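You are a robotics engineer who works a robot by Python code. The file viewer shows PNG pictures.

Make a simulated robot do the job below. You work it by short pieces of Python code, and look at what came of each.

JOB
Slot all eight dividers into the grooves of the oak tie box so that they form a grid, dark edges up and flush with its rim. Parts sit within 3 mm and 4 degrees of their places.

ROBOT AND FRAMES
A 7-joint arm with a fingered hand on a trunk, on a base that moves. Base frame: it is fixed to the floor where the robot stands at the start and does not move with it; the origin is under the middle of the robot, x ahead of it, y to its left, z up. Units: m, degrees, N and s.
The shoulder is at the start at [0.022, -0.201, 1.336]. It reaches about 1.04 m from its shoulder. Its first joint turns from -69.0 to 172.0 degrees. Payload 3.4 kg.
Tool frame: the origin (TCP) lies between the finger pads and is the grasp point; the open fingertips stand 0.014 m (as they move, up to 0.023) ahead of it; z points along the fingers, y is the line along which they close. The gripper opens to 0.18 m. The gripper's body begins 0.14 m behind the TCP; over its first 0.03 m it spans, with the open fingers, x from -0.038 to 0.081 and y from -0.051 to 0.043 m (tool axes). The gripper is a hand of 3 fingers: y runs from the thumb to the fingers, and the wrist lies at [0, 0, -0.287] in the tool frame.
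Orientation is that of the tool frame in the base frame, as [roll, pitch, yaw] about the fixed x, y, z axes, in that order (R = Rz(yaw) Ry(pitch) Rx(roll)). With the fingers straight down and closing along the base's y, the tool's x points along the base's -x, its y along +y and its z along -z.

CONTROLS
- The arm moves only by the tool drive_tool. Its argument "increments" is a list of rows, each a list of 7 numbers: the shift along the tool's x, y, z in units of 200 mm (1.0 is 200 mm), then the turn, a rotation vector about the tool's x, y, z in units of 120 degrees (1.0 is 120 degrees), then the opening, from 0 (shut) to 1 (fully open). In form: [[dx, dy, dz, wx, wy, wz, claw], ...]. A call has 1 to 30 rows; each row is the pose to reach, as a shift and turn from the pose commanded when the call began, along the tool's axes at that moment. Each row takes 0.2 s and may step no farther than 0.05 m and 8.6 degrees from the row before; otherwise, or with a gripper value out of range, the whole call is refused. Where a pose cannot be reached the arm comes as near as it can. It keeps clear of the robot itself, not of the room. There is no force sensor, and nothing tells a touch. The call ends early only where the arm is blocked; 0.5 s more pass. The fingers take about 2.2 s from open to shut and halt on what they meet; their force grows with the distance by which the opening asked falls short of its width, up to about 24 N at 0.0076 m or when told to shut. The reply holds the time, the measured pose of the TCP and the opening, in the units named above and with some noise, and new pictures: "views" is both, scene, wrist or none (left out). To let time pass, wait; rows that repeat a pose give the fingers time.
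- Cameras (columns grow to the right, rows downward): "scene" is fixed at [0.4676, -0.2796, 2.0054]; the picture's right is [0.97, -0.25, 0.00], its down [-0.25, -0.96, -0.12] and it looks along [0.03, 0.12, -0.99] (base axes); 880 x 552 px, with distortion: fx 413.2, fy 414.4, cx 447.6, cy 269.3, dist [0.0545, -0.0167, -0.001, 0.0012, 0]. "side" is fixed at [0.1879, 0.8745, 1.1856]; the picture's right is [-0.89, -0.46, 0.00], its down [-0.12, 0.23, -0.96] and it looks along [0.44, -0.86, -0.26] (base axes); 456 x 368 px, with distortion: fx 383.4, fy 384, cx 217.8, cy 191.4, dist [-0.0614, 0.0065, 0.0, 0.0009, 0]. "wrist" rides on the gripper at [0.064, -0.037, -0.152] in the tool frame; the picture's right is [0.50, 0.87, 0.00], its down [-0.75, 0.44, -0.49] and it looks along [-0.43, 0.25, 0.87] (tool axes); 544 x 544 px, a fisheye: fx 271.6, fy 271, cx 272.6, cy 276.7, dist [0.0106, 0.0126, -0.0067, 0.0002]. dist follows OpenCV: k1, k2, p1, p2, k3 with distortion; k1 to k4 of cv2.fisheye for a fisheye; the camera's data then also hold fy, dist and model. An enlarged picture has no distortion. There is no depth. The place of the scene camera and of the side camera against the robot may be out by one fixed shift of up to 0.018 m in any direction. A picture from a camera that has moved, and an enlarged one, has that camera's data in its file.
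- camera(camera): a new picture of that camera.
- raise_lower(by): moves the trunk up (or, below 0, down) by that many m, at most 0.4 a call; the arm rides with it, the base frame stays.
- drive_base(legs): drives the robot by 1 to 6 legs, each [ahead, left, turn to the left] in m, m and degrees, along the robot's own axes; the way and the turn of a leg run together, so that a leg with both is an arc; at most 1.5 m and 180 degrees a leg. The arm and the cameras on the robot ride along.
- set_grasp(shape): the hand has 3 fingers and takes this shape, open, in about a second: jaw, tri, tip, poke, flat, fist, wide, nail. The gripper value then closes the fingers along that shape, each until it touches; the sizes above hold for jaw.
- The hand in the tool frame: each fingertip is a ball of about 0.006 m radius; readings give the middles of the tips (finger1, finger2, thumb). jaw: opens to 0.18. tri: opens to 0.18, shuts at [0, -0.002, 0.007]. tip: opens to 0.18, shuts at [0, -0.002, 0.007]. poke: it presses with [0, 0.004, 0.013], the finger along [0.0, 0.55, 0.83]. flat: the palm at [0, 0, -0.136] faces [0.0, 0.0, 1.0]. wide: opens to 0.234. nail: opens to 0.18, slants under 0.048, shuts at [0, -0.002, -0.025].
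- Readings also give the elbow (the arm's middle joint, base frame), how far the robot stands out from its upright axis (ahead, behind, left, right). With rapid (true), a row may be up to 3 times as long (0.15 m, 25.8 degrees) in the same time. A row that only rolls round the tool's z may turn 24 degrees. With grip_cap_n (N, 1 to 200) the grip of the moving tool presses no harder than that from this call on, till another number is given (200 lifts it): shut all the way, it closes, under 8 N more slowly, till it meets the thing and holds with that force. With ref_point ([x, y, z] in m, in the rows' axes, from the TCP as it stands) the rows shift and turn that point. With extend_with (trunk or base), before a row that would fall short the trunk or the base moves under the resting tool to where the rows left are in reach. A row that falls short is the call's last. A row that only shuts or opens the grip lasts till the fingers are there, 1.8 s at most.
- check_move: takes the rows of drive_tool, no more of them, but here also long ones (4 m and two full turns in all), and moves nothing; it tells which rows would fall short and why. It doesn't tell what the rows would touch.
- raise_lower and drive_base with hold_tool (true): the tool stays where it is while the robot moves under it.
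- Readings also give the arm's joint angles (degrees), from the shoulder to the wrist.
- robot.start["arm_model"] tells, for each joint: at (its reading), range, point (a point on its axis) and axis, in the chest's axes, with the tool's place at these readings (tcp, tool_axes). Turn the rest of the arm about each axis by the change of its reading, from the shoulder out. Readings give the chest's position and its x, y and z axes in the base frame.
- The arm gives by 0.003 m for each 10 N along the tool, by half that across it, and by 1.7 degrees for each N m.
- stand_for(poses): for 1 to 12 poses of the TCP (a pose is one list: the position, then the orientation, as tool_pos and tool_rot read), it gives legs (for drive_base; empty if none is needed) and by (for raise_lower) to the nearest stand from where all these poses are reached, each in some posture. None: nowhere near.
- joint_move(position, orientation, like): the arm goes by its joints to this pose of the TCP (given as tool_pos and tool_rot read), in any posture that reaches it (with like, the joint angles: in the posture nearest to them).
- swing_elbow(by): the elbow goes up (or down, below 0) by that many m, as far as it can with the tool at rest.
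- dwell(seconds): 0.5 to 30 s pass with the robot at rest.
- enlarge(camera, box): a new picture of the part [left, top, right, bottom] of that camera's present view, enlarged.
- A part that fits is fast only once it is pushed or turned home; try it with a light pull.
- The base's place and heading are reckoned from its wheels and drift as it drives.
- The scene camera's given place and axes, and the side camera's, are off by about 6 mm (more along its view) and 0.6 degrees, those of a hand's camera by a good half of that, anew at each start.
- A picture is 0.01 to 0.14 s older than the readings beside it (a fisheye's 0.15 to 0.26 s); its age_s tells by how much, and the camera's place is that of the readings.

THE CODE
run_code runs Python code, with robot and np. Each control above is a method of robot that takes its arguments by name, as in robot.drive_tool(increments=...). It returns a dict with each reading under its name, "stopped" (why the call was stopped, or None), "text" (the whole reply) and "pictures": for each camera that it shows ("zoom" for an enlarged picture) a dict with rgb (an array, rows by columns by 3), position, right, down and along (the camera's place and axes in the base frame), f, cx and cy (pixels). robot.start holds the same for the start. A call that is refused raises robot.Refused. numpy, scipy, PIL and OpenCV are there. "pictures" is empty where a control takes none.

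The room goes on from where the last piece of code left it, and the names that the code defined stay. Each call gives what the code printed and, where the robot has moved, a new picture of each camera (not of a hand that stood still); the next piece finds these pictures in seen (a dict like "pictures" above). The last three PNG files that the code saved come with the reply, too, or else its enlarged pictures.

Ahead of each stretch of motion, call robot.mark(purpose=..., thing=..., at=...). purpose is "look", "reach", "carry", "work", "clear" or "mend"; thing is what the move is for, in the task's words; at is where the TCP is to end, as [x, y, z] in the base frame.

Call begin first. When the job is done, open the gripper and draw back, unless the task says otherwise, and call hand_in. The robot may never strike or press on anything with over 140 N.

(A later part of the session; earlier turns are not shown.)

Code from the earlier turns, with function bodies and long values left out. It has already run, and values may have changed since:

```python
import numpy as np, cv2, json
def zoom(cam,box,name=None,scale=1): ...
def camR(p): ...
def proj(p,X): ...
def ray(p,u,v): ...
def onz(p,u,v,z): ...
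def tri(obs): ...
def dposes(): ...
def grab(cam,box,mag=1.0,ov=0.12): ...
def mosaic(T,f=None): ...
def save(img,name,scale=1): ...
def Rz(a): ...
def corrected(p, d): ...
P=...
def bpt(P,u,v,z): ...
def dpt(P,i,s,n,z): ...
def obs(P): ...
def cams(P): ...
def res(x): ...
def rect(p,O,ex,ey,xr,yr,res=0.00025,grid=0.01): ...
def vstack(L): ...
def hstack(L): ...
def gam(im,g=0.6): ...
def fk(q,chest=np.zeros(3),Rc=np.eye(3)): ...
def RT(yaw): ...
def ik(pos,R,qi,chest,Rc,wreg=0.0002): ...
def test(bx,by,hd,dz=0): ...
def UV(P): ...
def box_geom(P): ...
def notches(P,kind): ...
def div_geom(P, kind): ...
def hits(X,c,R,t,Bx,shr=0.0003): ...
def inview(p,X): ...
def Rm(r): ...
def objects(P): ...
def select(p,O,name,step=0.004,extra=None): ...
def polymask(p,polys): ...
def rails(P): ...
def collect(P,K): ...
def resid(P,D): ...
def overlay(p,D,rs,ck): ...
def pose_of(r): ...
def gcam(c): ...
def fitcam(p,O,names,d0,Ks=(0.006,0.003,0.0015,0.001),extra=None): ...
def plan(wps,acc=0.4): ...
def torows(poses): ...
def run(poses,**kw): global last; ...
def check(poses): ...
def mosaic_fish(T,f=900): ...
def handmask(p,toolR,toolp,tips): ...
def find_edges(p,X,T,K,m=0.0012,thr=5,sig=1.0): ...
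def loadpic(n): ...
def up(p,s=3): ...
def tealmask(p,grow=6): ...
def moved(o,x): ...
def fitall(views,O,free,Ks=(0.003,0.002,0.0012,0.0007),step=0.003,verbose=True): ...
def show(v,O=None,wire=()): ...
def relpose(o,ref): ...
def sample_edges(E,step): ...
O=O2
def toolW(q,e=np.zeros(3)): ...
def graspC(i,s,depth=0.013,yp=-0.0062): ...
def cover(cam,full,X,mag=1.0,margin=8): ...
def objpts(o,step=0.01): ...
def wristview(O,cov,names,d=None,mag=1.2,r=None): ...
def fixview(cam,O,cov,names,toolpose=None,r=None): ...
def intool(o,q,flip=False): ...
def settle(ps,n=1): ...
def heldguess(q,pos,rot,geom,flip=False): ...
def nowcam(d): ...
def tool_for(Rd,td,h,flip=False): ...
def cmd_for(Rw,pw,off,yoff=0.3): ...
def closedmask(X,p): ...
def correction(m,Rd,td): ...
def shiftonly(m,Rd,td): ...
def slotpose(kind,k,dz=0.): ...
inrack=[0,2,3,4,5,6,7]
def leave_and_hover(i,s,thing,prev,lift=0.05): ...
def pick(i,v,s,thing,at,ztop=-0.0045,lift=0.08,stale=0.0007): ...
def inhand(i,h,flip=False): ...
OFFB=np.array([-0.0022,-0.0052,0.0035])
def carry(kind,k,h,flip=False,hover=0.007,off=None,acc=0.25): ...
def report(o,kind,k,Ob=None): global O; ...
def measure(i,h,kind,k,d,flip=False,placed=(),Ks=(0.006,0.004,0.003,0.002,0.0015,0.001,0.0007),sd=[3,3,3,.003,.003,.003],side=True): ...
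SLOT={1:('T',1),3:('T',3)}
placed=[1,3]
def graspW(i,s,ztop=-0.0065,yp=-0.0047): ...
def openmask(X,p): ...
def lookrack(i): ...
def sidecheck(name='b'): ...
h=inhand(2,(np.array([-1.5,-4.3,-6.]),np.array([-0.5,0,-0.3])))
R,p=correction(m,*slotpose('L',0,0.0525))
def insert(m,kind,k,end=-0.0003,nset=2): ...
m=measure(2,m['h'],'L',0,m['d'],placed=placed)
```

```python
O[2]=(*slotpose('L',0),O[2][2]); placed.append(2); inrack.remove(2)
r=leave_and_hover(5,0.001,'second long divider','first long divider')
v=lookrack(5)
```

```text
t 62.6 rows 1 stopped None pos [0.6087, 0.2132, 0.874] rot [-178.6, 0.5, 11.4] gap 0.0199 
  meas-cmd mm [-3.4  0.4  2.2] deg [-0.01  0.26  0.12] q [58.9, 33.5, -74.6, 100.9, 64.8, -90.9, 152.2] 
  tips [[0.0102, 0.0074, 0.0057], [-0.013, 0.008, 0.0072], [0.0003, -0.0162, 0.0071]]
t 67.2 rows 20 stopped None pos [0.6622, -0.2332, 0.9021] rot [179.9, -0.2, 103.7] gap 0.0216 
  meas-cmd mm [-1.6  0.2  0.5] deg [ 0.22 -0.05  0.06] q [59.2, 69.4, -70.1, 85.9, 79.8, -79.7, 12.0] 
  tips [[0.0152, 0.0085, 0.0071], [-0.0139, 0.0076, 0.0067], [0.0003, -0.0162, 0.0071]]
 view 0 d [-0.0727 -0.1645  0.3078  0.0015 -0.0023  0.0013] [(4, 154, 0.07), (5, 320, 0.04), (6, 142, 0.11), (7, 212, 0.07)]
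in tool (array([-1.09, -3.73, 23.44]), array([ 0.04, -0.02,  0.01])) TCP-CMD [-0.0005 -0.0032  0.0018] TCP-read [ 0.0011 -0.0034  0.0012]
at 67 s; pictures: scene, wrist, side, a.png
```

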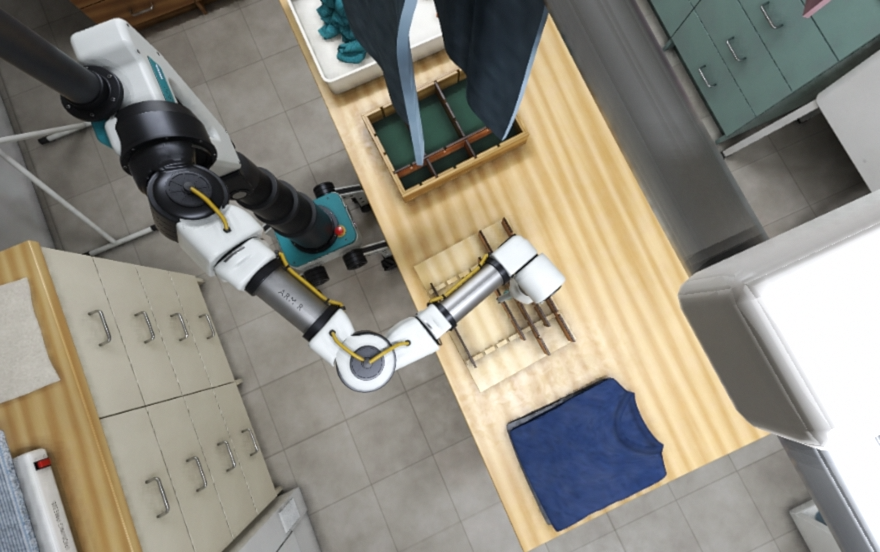

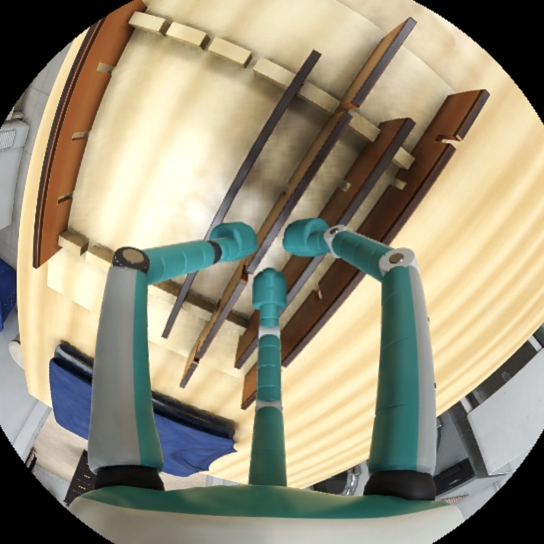

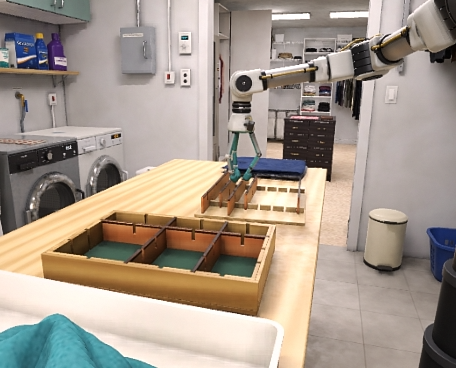

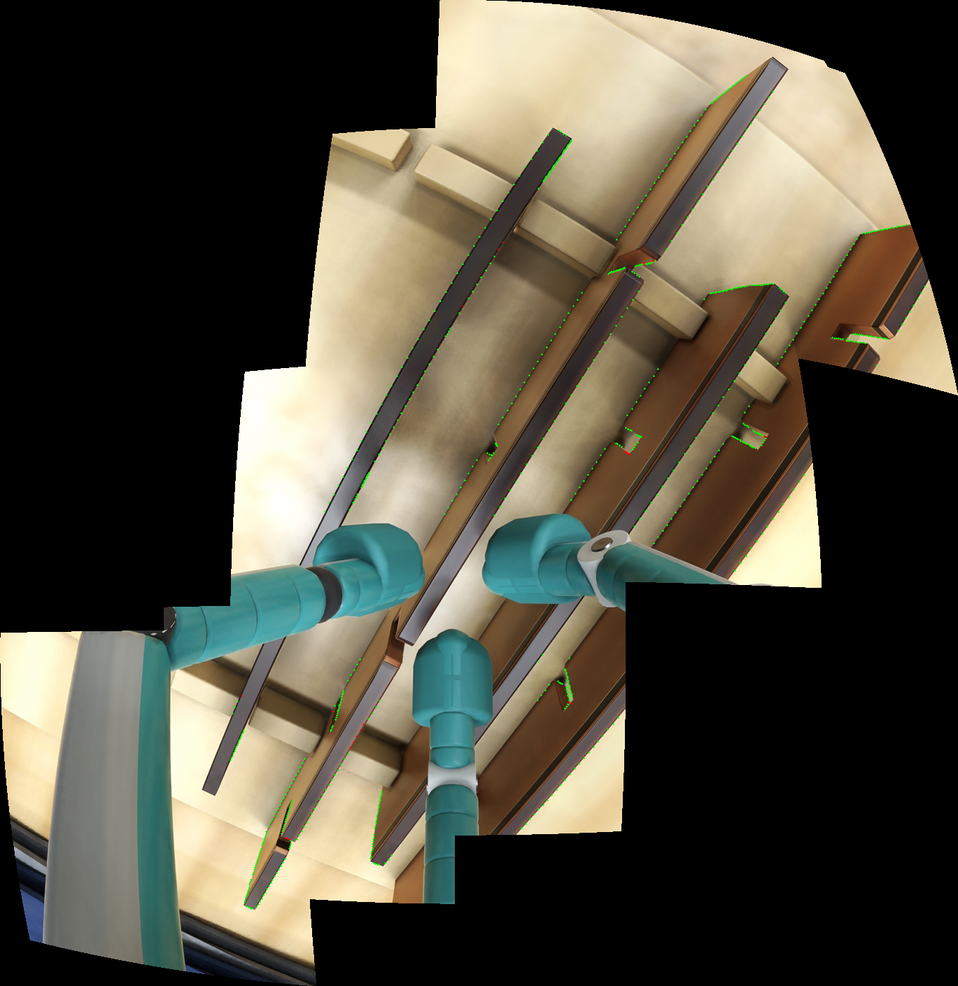

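```python
pick(5,v,0.001,'second long divider',bpt(P,0,0,0)+[0.002,0.007,-0.008],ztop=-0.0065,stale=0.0)
h=inhand(5,(np.array([-1.5,-4.3,-6.5]),np.array([-1,0,-0.5])))
```

```text
t 69.6 rows 5 stopped None pos [0.6622, -0.2323, 0.8746] rot [180.0, -0.1, 103.6] gap 0.0102 
  meas-cmd mm [-2.6  0.9  1.8] deg [ 0.14 -0.1  -0.02] q [59.1, 68.2, -73.4, 83.9, 79.7, -76.2, 11.8] 
  tips [[0.0035, 0.0036, 0.0051], [-0.0045, 0.0042, 0.0053], [-0.0002, -0.0099, 0.0066]]
t 71.9 rows 9 stopped None pos [0.6623, -0.2334, 0.954] rot [179.9, -0.1, 103.6] gap 0.0092 
  meas-cmd mm [-2.5 -0.2  1.2] deg [ 0.17 -0.19 -0.02] q [64.1, 71.3, -69.4, 88.7, 81.6, -85.2, 12.8] 
  tips [[0.0035, 0.0036, 0.0051], [-0.0049, 0.0046, 0.006], [0.0005, -0.0098, 0.0057]]
in tool (array([-1.72, -4.51, -5.42]), array([-0.42,  0.03,  0.06])) 370 0.023464281824446882
at 72 s; pictures: scene, wrist, side, a.png
```

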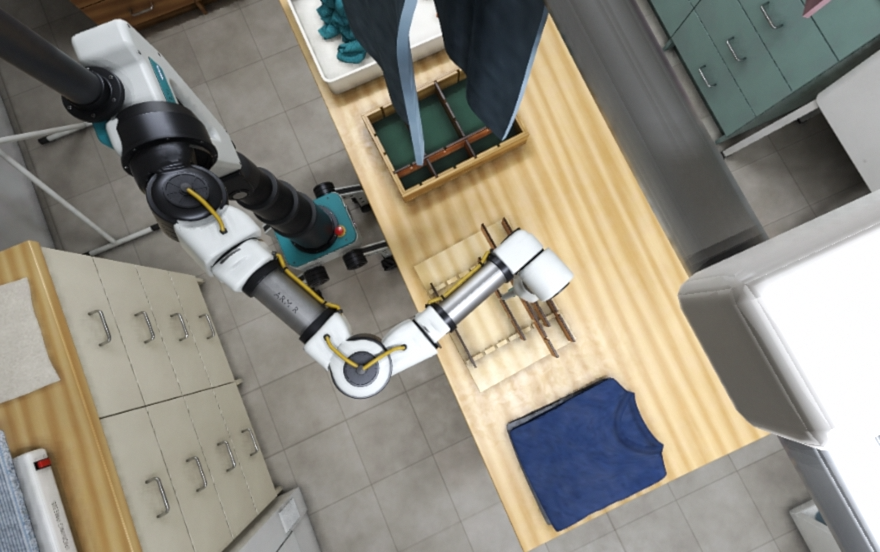

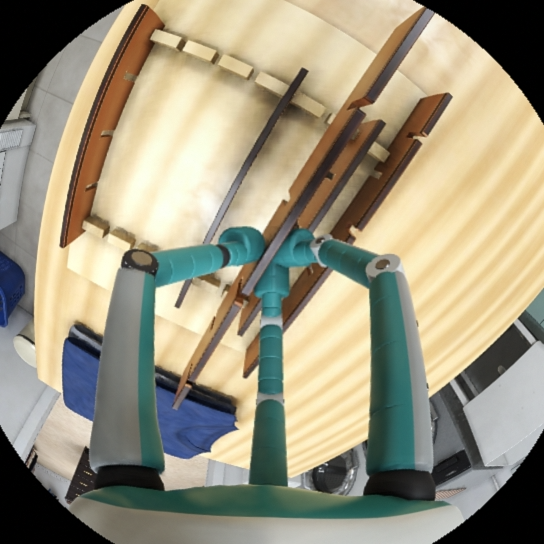

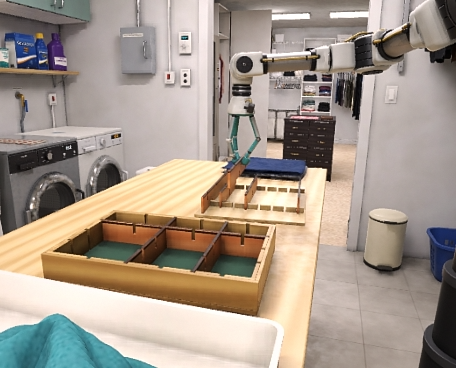

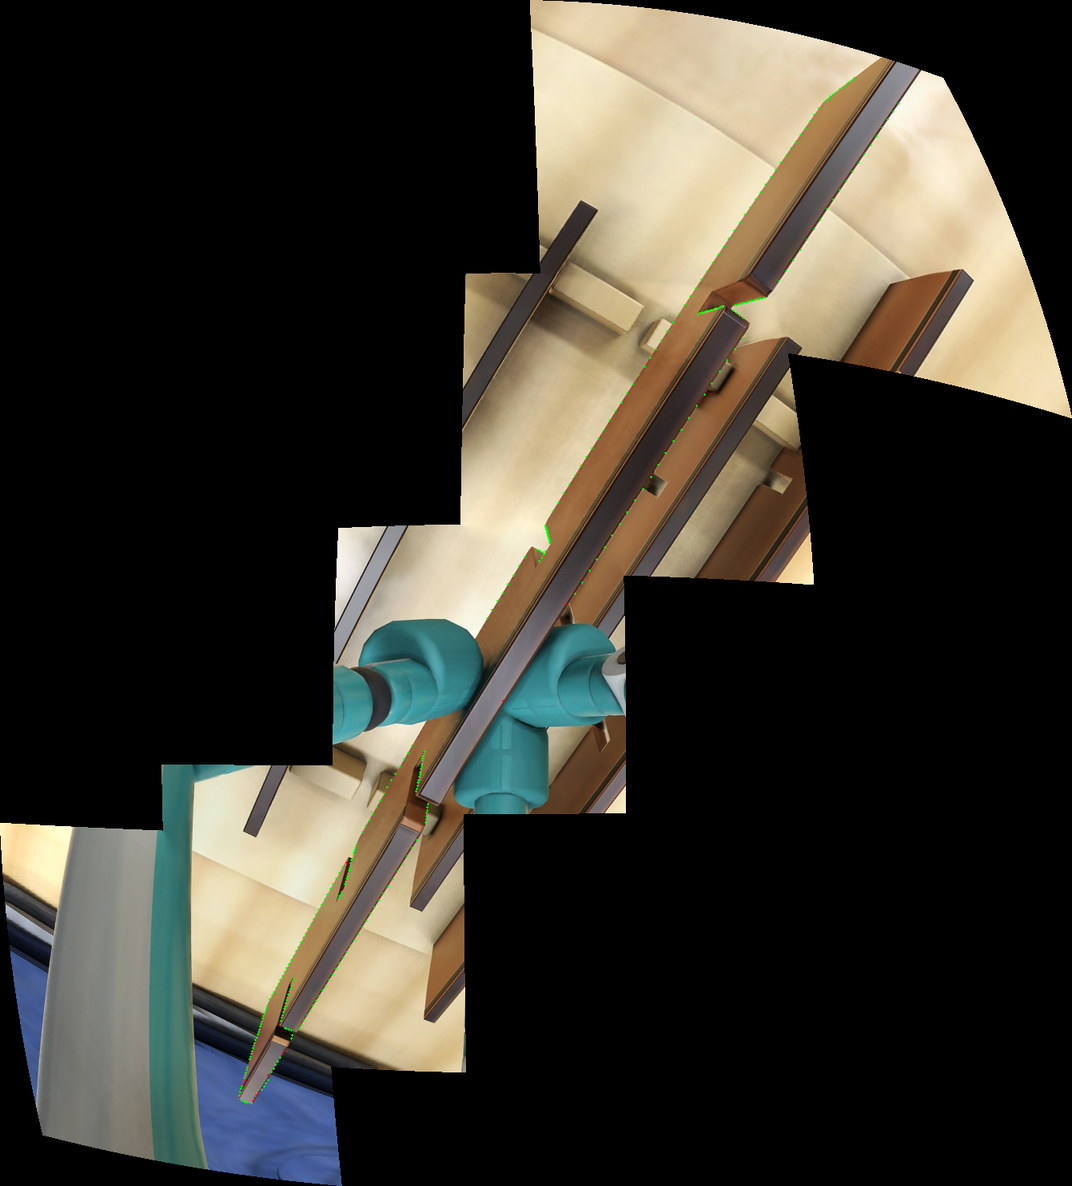

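```python
def carry(kind,k,h,flip=False,hover=0.007,off=None,acc=0.25,yoff=0.37):
    R,p=cmd_for(*tool_for(*slotpose(kind,k,0.05+hover),h,flip),OFFB if off is None else np.array(off),yoff)
    ps=settle(plan([dict(p=p+[0,0,0.022],R=R,v=0.04,blend=0.04),dict(p=p,v=0.008)],acc=acc),2); check(ps)
    return run(ps)
SLOT[5]=('L',1)
carry('L',1,h,hover=0.005,acc=0.2,off=[-0.0019,-0.0074,0.0034],yoff=0.5)
m=measure(5,h,'L',1,[-0.05,-0.05,0.25,0.0005,-0.007,0.002],placed=placed,side=False)
```

```text
every row is in reach
fingertips at the last pose, as now bent (base frame): [[0.601, 0.27, 0.926], [0.593, 0.268, 0.925], [0.594, 0.283, 0.925]]
t 76.5 rows 22 stopped None pos [0.5974, 0.2728, 0.9308] rot [-179.7, -0.2, 12.5] gap 0.0092 
  meas-cmd mm [-1.4  0.   1.8] deg [-0.07 -0.25  0.21] q [63.6, 26.9, -73.8, 102.5, 67.1, -97.8, 158.2] 
  tips [[0.0035, 0.0036, 0.0051], [-0.0049, 0.0046, 0.006], [0.0005, -0.0098, 0.0057]]
 view 0 d [-0.0807  0.1353  0.2481 -0.0002 -0.0069  0.0017] [('box', 1031, 0.05), (5, 365, 0.04), (1, 100, 0.03), (3, 125, 0.11), (2, 259, 0.05)]
in tool (array([-1.57, -4.65, -5.32]), array([-1.03, -0.36,  0.07]))
  vs slot (array([-0.65, -1.21, 55.04]), array([-0.67,  0.19,  0.05])) ends [array([-0.82, -1.63, 54.4 ]), array([-0.82, -1.97, 55.69])]
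 placed 1 (array([ 0.23, -1.31,  2.51]), array([ 0.62, -0.06, -0.06]))
 placed 3 (array([ 0.09,  0.22, -0.82]), array([ 0.47,  0.04, -0.03]))
 placed 2 (array([0.14, 0.61, 0.44]), array([-0.32,  0.2 , -0.06]))
TCP-CMD [-0.0024 -0.0089  0.0035] [-0.0125 -0.2071  0.5632]
at 77 s; pictures: scene, wrist, side, a.png
```

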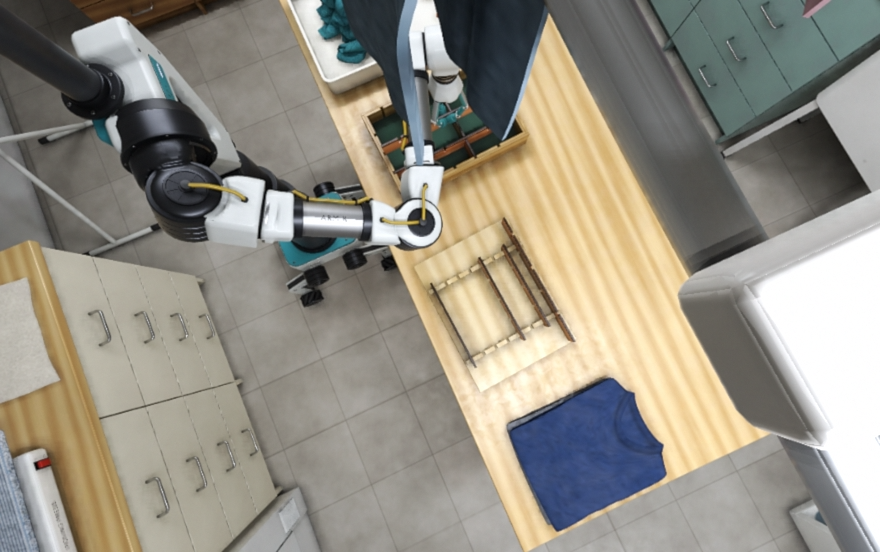

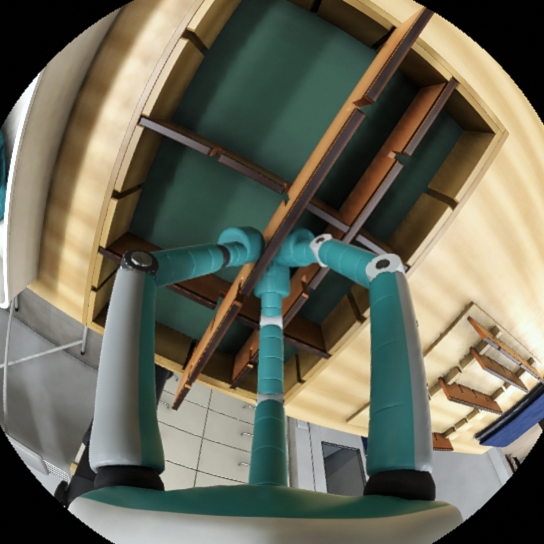

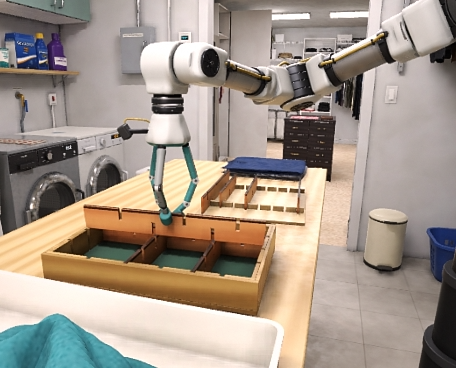

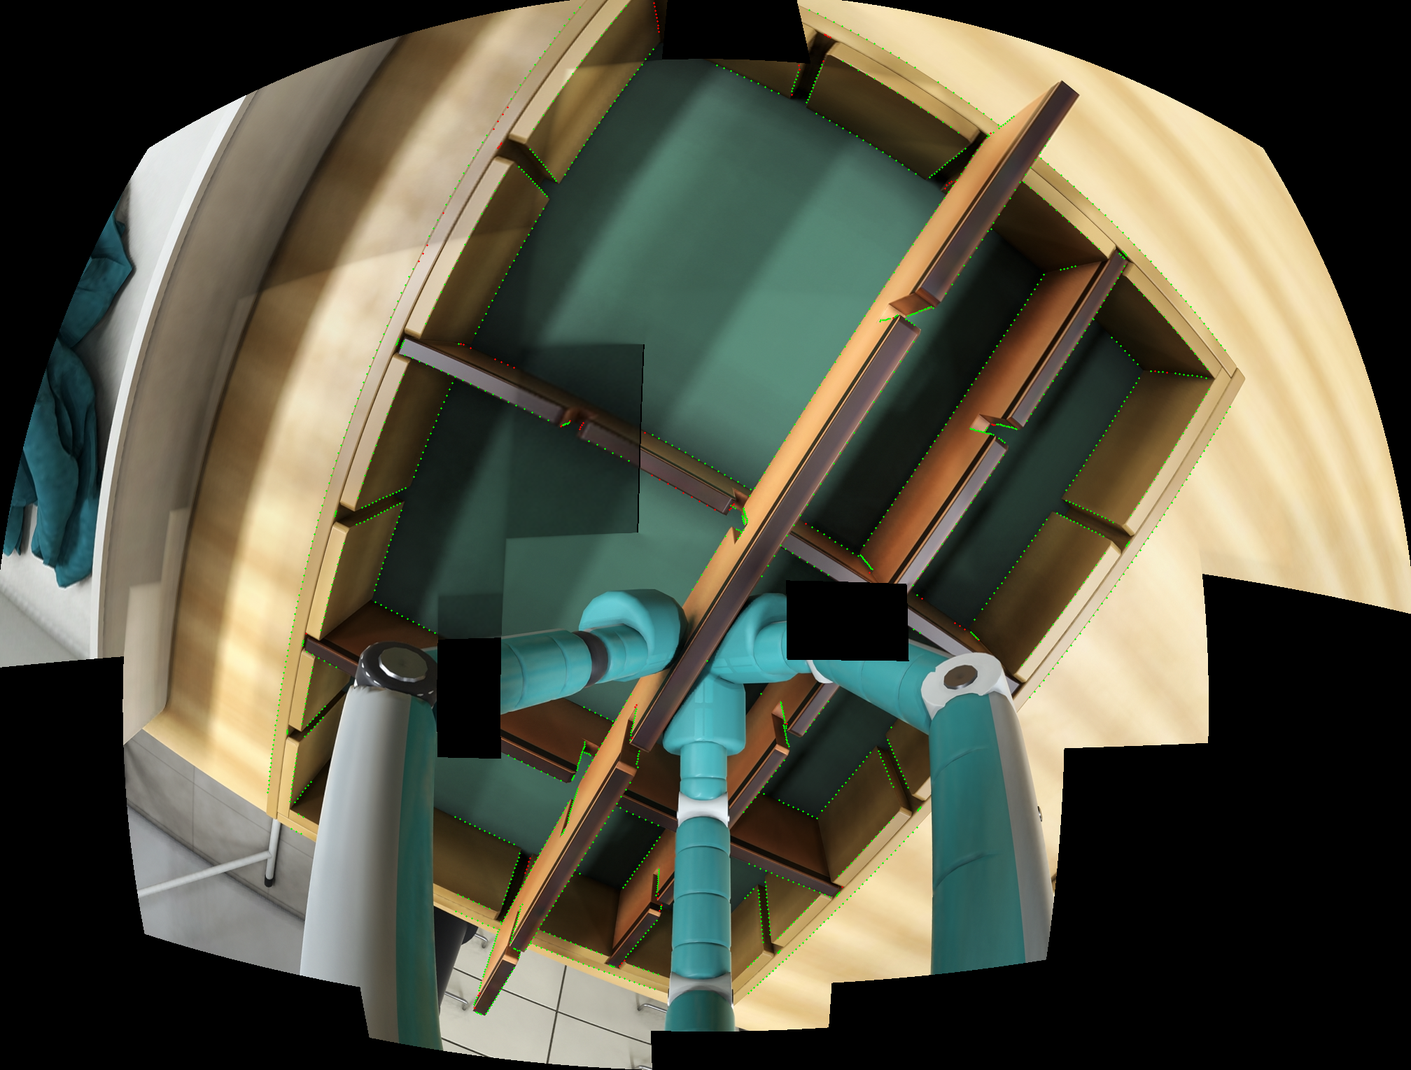

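```python
def insert(m,kind,k,end=-0.0003,nset=2):
    z0=relpose(m['pose'],slotpose(kind,k))[0][2]/1000
    R,p=correction(m,*slotpose(kind,k,z0)); dn=lambda z:p+[0,0,z-z0]
    w=[dict(p=dn(z0-0.001),R=R,v=0.002),dict(p=dn(0.051),v=0.003),dict(p=dn(0.045),v=0.004),dict(p=dn(0.029),v=0.008),dict(p=dn(max(0.020,end+0.0035)),v=0.004),dict(p=dn(end+0.003),v=0.008),dict(p=dn(end),v=0.003)]
    return run(settle(plan(w),nset))
insert(m,'L',1,nset=1)
m=measure(5,m['h'],'L',1,m['d'],placed=placed)
```

```text
t 79.3 rows 13 stopped None pos [0.5967, 0.2743, 0.8768] rot [-178.8, 0.0, 12.5] gap 0.0085 
  meas-cmd mm [-2.5  0.1  3.2] deg [0.07 0.18 0.26] q [60.0, 26.3, -76.4, 98.6, 63.5, -92.2, 156.0] 
  tips [[0.0039, 0.0054, 0.0049], [-0.0036, 0.0052, 0.0056], [0.0002, -0.0091, 0.0058]]
 view 0 d [-0.0726  0.1356  0.2486  0.0007 -0.0082  0.0029] [('box', 818, 0.04), (5, 274, 0.04), (1, 87, 0.12), (3, 108, 0.04), (2, 247, 0.05)]
in tool (array([-1.71, -4.45, -5.24]), array([-1.37, -0.22,  0.17]))
  vs slot (array([0.24, 0.53, 1.35]), array([-0.22,  0.34,  0.01])) ends [array([-0.06,  0.35,  0.25]), array([-0.05,  0.32,  2.47])]
 placed 1 (array([ 0.38, -1.34,  1.74]), array([ 0.95,  0.03, -0.02]))
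 placed 3 (array([-0.37, -0.45,  0.8 ]), array([0.94, 0.28, 0.04]))
 placed 2 (array([0.01, 0.66, 0.59]), array([-0.38, -0.  ,  0.01]))
TCP-CMD [-0.0022 -0.0081  0.0053] [-0.0036  0.2838  0.6678]
side check
  vs slot (array([0.39, 0.51, 0.23]), array([-1.63, -0.06,  0.01])) ends [array([ 0.44, -0.89,  0.43]), array([ 0.43, -0.94,  0.06])]
at 79 s; pictures: scene, wrist, side, a.png, b.png
```

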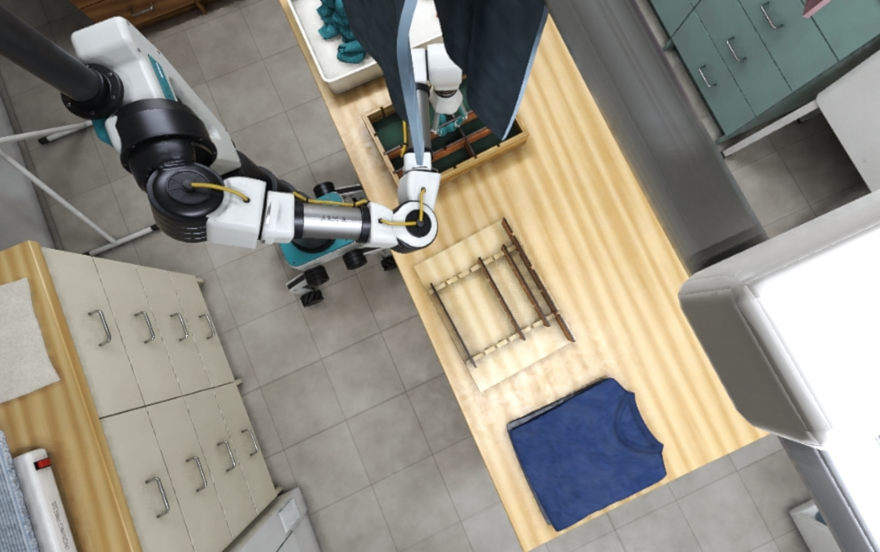

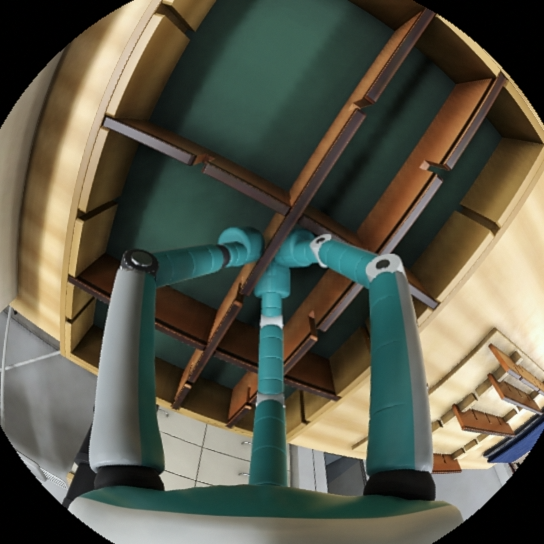

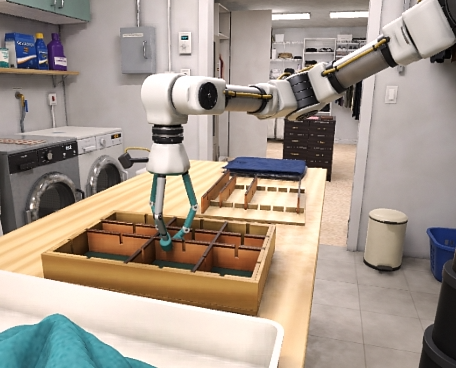

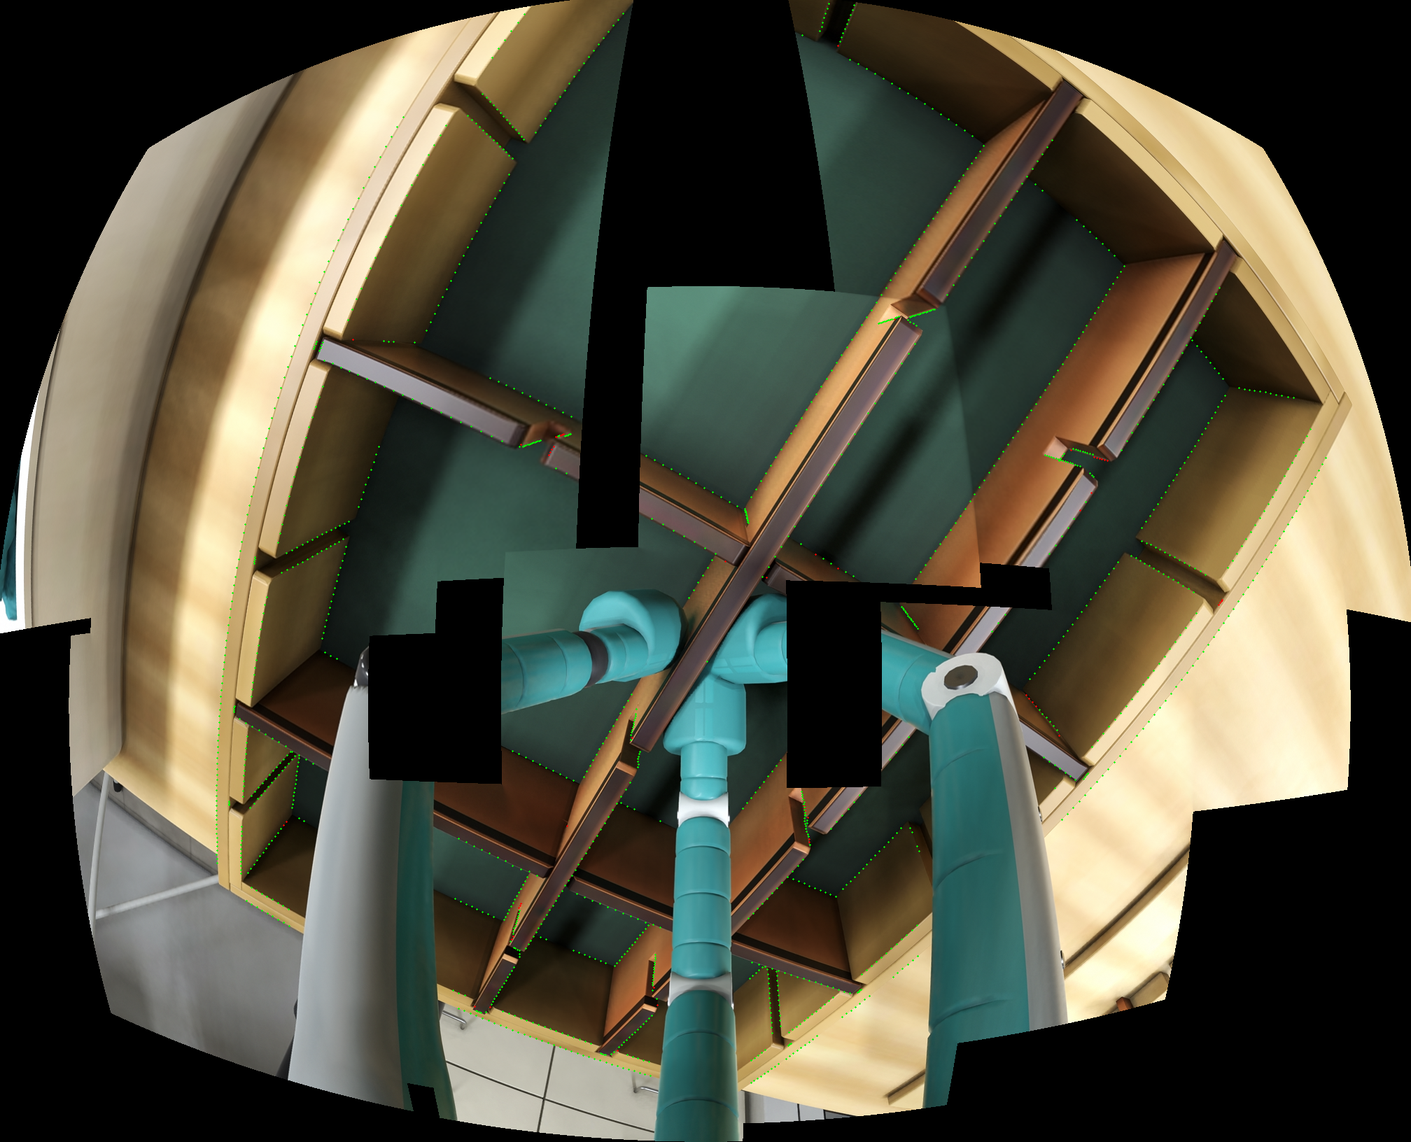

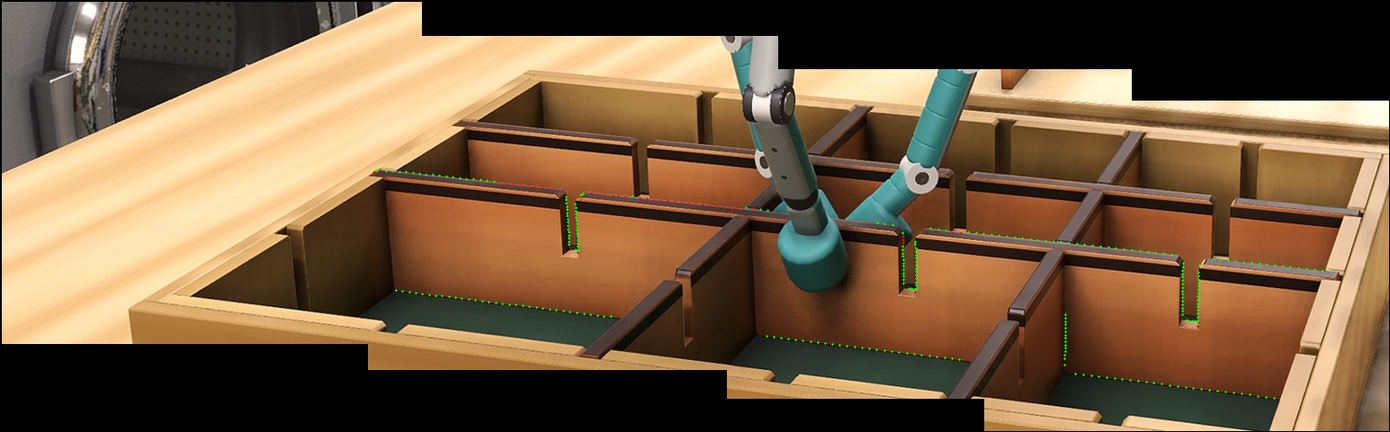

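```python
O[5]=(*slotpose('L',1),O[5][2]); placed.append(5); inrack.remove(5)
r=leave_and_hover(7,-0.0014,'third long divider','second long divider')
v=lookrack(7)
```

```text
t 81.8 rows 1 stopped None pos [0.5968, 0.274, 0.8764] rot [-178.8, -0.1, 12.5] gap 0.0192 
  meas-cmd mm [-2.4 -0.2  2.8] deg [0.09 0.08 0.26] q [59.9, 26.4, -76.4, 98.6, 63.3, -92.0, 155.9] 
  tips [[0.012, 0.0072, 0.0068], [-0.0135, 0.0079, 0.0063], [0.0002, -0.0165, 0.0074]]
t 86.8 rows 20 stopped None pos [0.7357, -0.2177, 0.9032] rot [-180.0, 0.0, 103.9] gap 0.0196 
  meas-cmd mm [-2.2 -0.1  1.9] deg [-0.    0.    0.24] q [68.0, 56.8, -75.0, 66.8, 80.0, -81.6, 5.4] 
  tips [[0.015, 0.0099, 0.0076], [-0.0135, 0.0079, 0.0063], [0.0002, -0.0165, 0.0074]]
 view 0 d [-0.209  -0.1502  0.2199  0.0016 -0.0012 -0.0001] [(0, 107, 0.13), (4, 251, 0.12), (6, 151, 0.15), (7, 320, 0.05)]
in tool (array([ 0.67, -4.46, 23.96]), array([-0.19,  0.31,  0.31])) TCP-CMD [ 0.0001 -0.0022  0.0023] TCP-read [ 0.0022 -0.0022  0.0003]
at 87 s; pictures: scene, wrist, side, a.png
```

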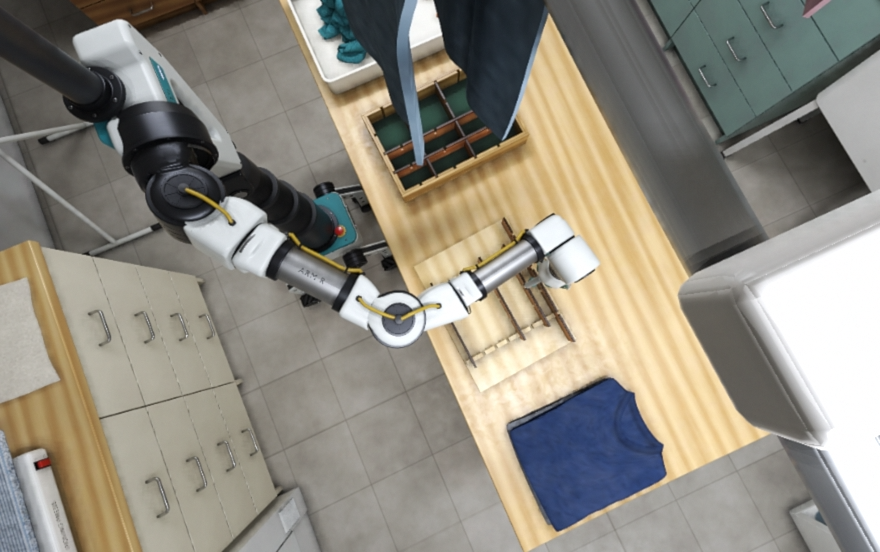

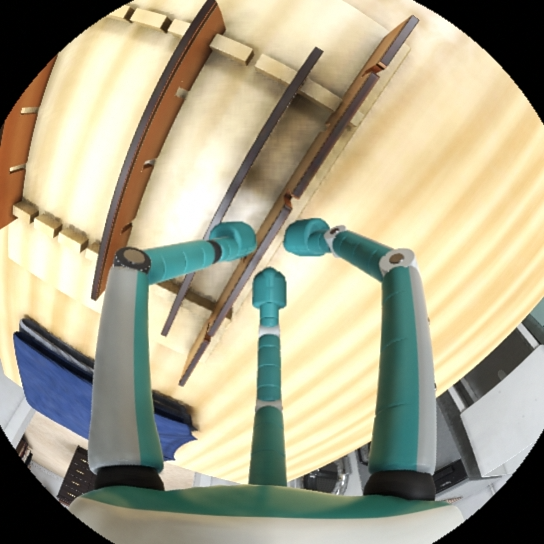

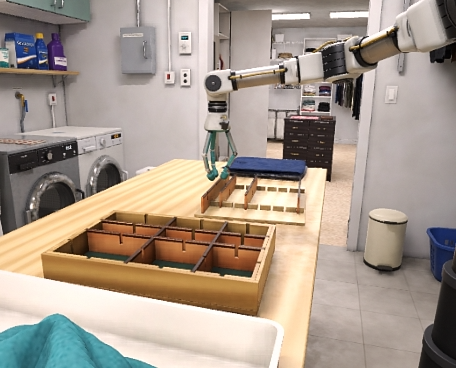

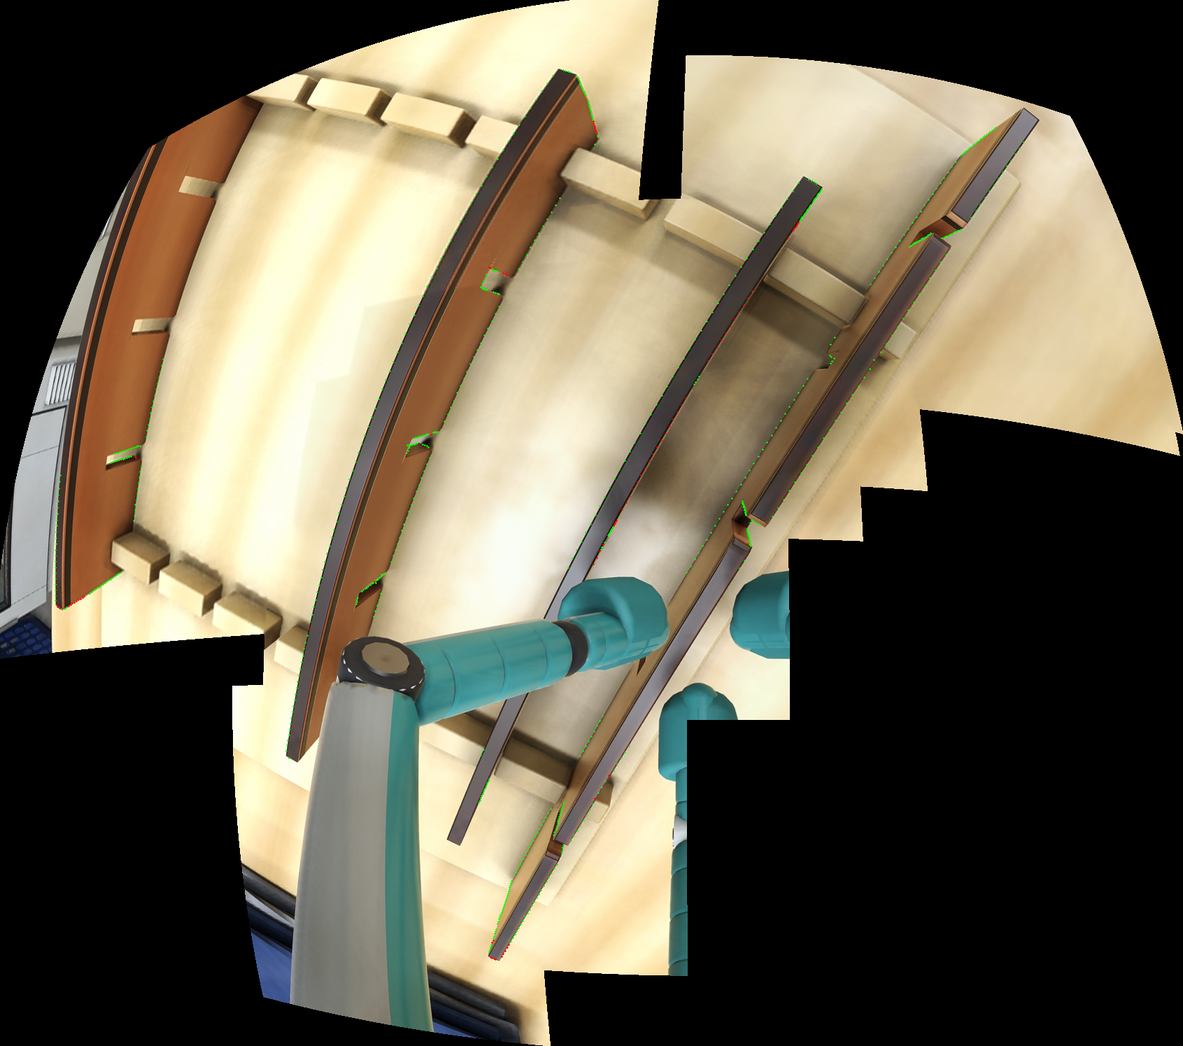

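```python
pick(7,v,-0.0014,'third long divider',bpt(P,0,P['dv'],0)+[0.003,0.009,-0.008],ztop=-0.007,stale=0.0)
h=inhand(7,(np.array([0.8,-4.4,-6.5]),np.array([-0.8,0,-0.3])),flip=True)
```

```text
t 89.2 rows 5 stopped None pos [0.7366, -0.2173, 0.8726] rot [179.9, -0.3, 103.3] gap 0.0098 
  meas-cmd mm [-1.7  1.1  1.1] deg [ 0.05 -0.1  -0.05] q [65.6, 55.1, -74.8, 63.4, 79.9, -78.7, 4.1] 
  tips [[0.0049, 0.005, 0.0054], [-0.0039, 0.0056, 0.0048], [-0.0002, -0.0094, 0.0057]]
t 91.5 rows 9 stopped None pos [0.7365, -0.2166, 0.9525] rot [179.9, -0.3, 103.3] gap 0.0099 
  meas-cmd mm [-1.8  1.8  1. ] deg [ 0.05 -0.1  -0.05] q [70.9, 58.5, -73.1, 69.4, 80.5, -86.5, 6.4] 
  tips [[0.004, 0.0041, 0.005], [-0.0044, 0.0039, 0.0054], [-0.0002, -0.0094, 0.0057]]
in tool (array([ 0.78, -4.61, -7.  ]), array([-1.7 , -0.18, -0.28])) 363 0.02391310417858034
at 91 s; pictures: scene, wrist, side, a.png
```

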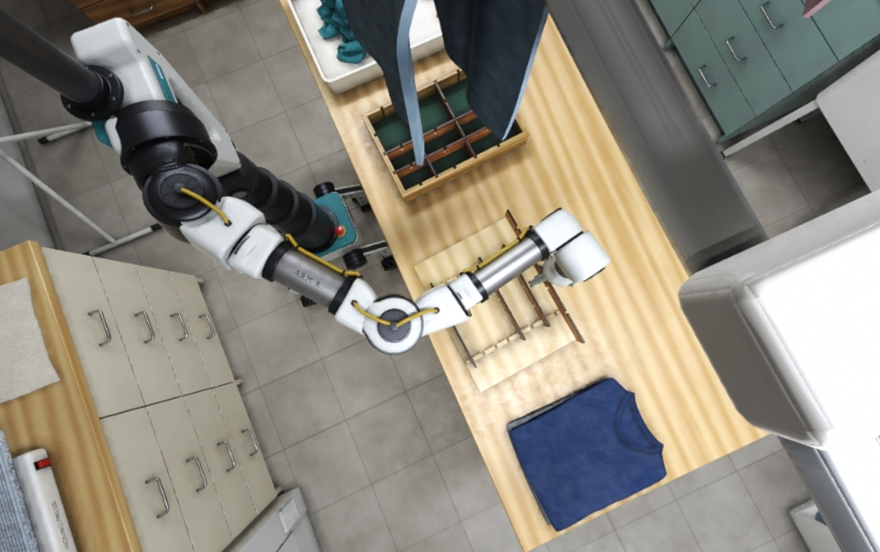

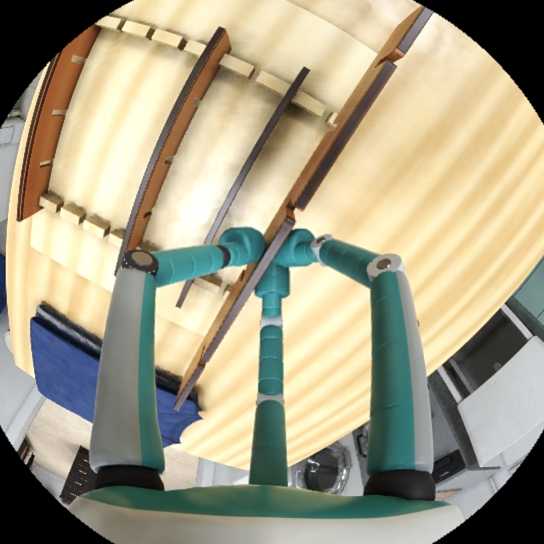

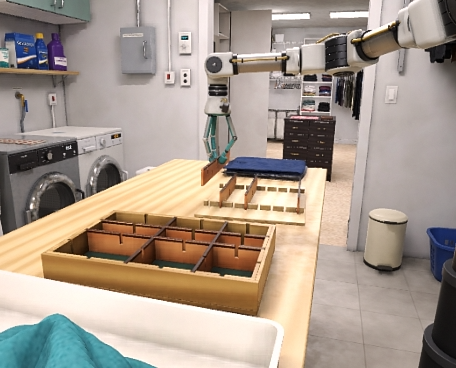

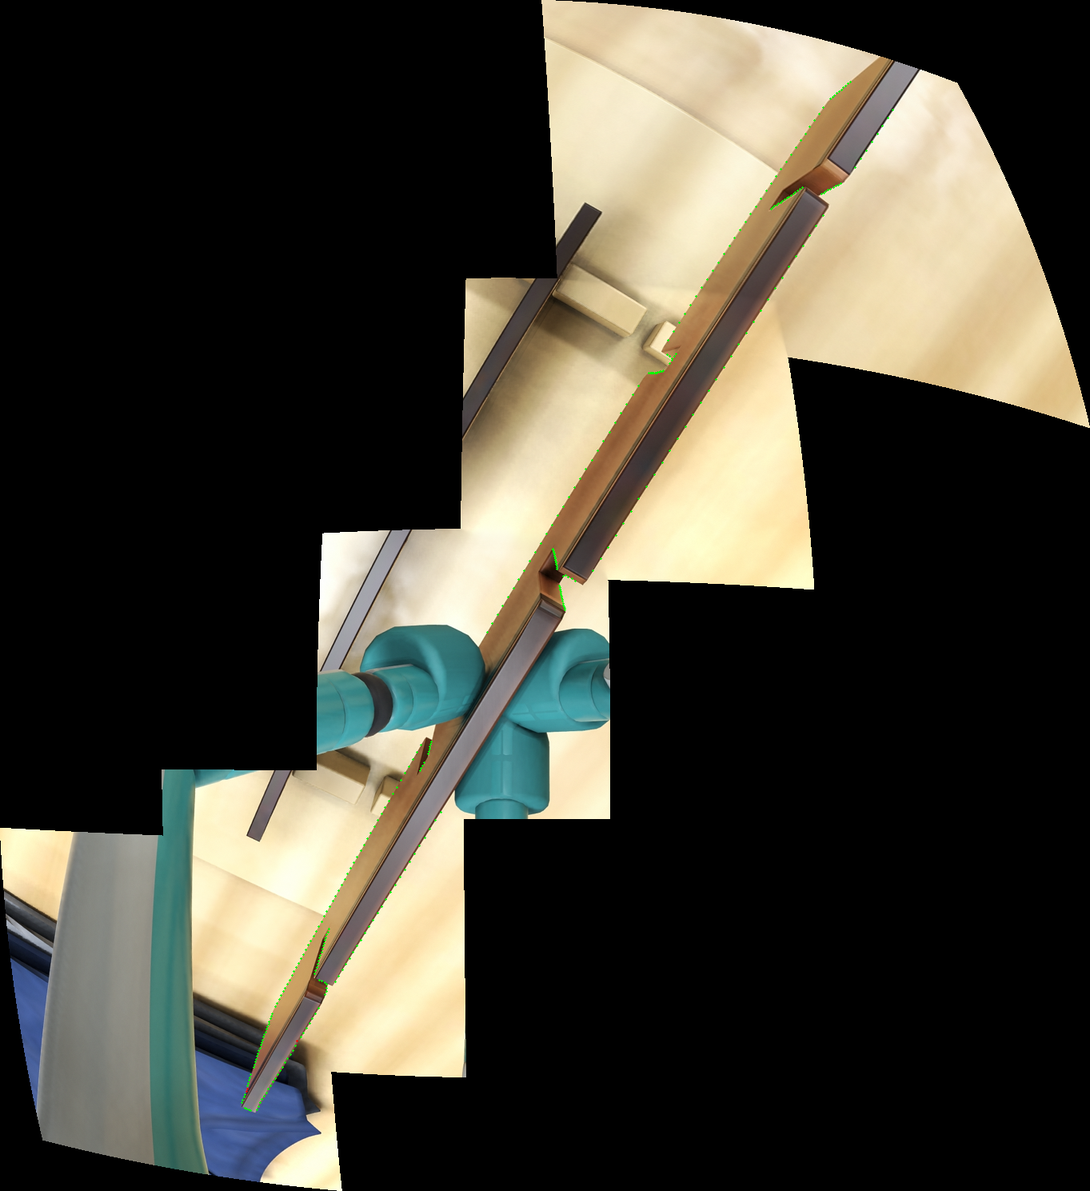

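```python
SLOT[7]=('L',2)
carry('L',2,h,flip=True,hover=0.006,acc=0.2,off=[-0.0055,-0.0054,0.0034],yoff=0.3)
m=measure(7,h,'L',2,[-0.05,-0.05,0.25,-0.003,-0.005,0.002],flip=True,placed=placed)
```

```text
every row is in reach
fingertips at the last pose, as now bent (base frame): [[0.578, 0.343, 0.925], [0.586, 0.344, 0.925], [0.585, 0.331, 0.924]]
t 96.3 rows 23 stopped None pos [0.584, 0.3391, 0.9316] rot [-178.3, -0.2, -167.8] gap 0.0096 
  meas-cmd mm [-2.  -0.3  3.3] deg [-0.    0.02  0.05] q [72.8, 18.6, -85.7, 96.7, 72.8, -92.3, -14.7] 
  tips [[0.004, 0.0041, 0.005], [-0.0044, 0.0039, 0.0054], [-0.0002, -0.0094, 0.0057]]
 view 0 d [-0.0456 -0.0339  0.2081 -0.0041 -0.0064  0.0019] [('box', 884, 0.05), (7, 354, 0.03), (1, 141, 0.1), (3, 49, 0.04), (2, 265, 0.04), (5, 144, 0.06)]
in tool (array([ 0.9 , -4.54, -6.82]), array([-2.06, -0.53, -0.6 ]))
  vs slot (array([-0.99,  0.  , 55.51]), array([ 0.29, -0.44,  0.46])) ends [array([-0.63,  1.78, 56.97]), array([-0.59, -1.27, 54.05])]
 placed 1 (array([-1.07, -0.1 , -0.06]), array([ 0.67, -0.85, -0.11]))
 placed 3 (array([-0.79,  1.21,  1.04]), array([-0.87,  0.01, -0.04]))
 placed 2 (array([-0.04,  0.73,  0.75]), array([-0.57, -0.17,  0.02]))
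 placed 5 (array([-0.24,  0.25, -0.38]), array([-0.14, -0.05, -0.08]))
TCP-CMD [-0.0063 -0.0057  0.0031] [-0.0487 -0.1057  0.4345]
side check
  vs slot (array([-0.84,  0.32, 55.57]), array([-1.2 , -0.5 ,  0.47])) ends [array([-0.41,  0.84, 57.22]), array([-0.38, -2.3 , 53.95])]
at 96 s; pictures: scene, wrist, side, a.png, b.png
```

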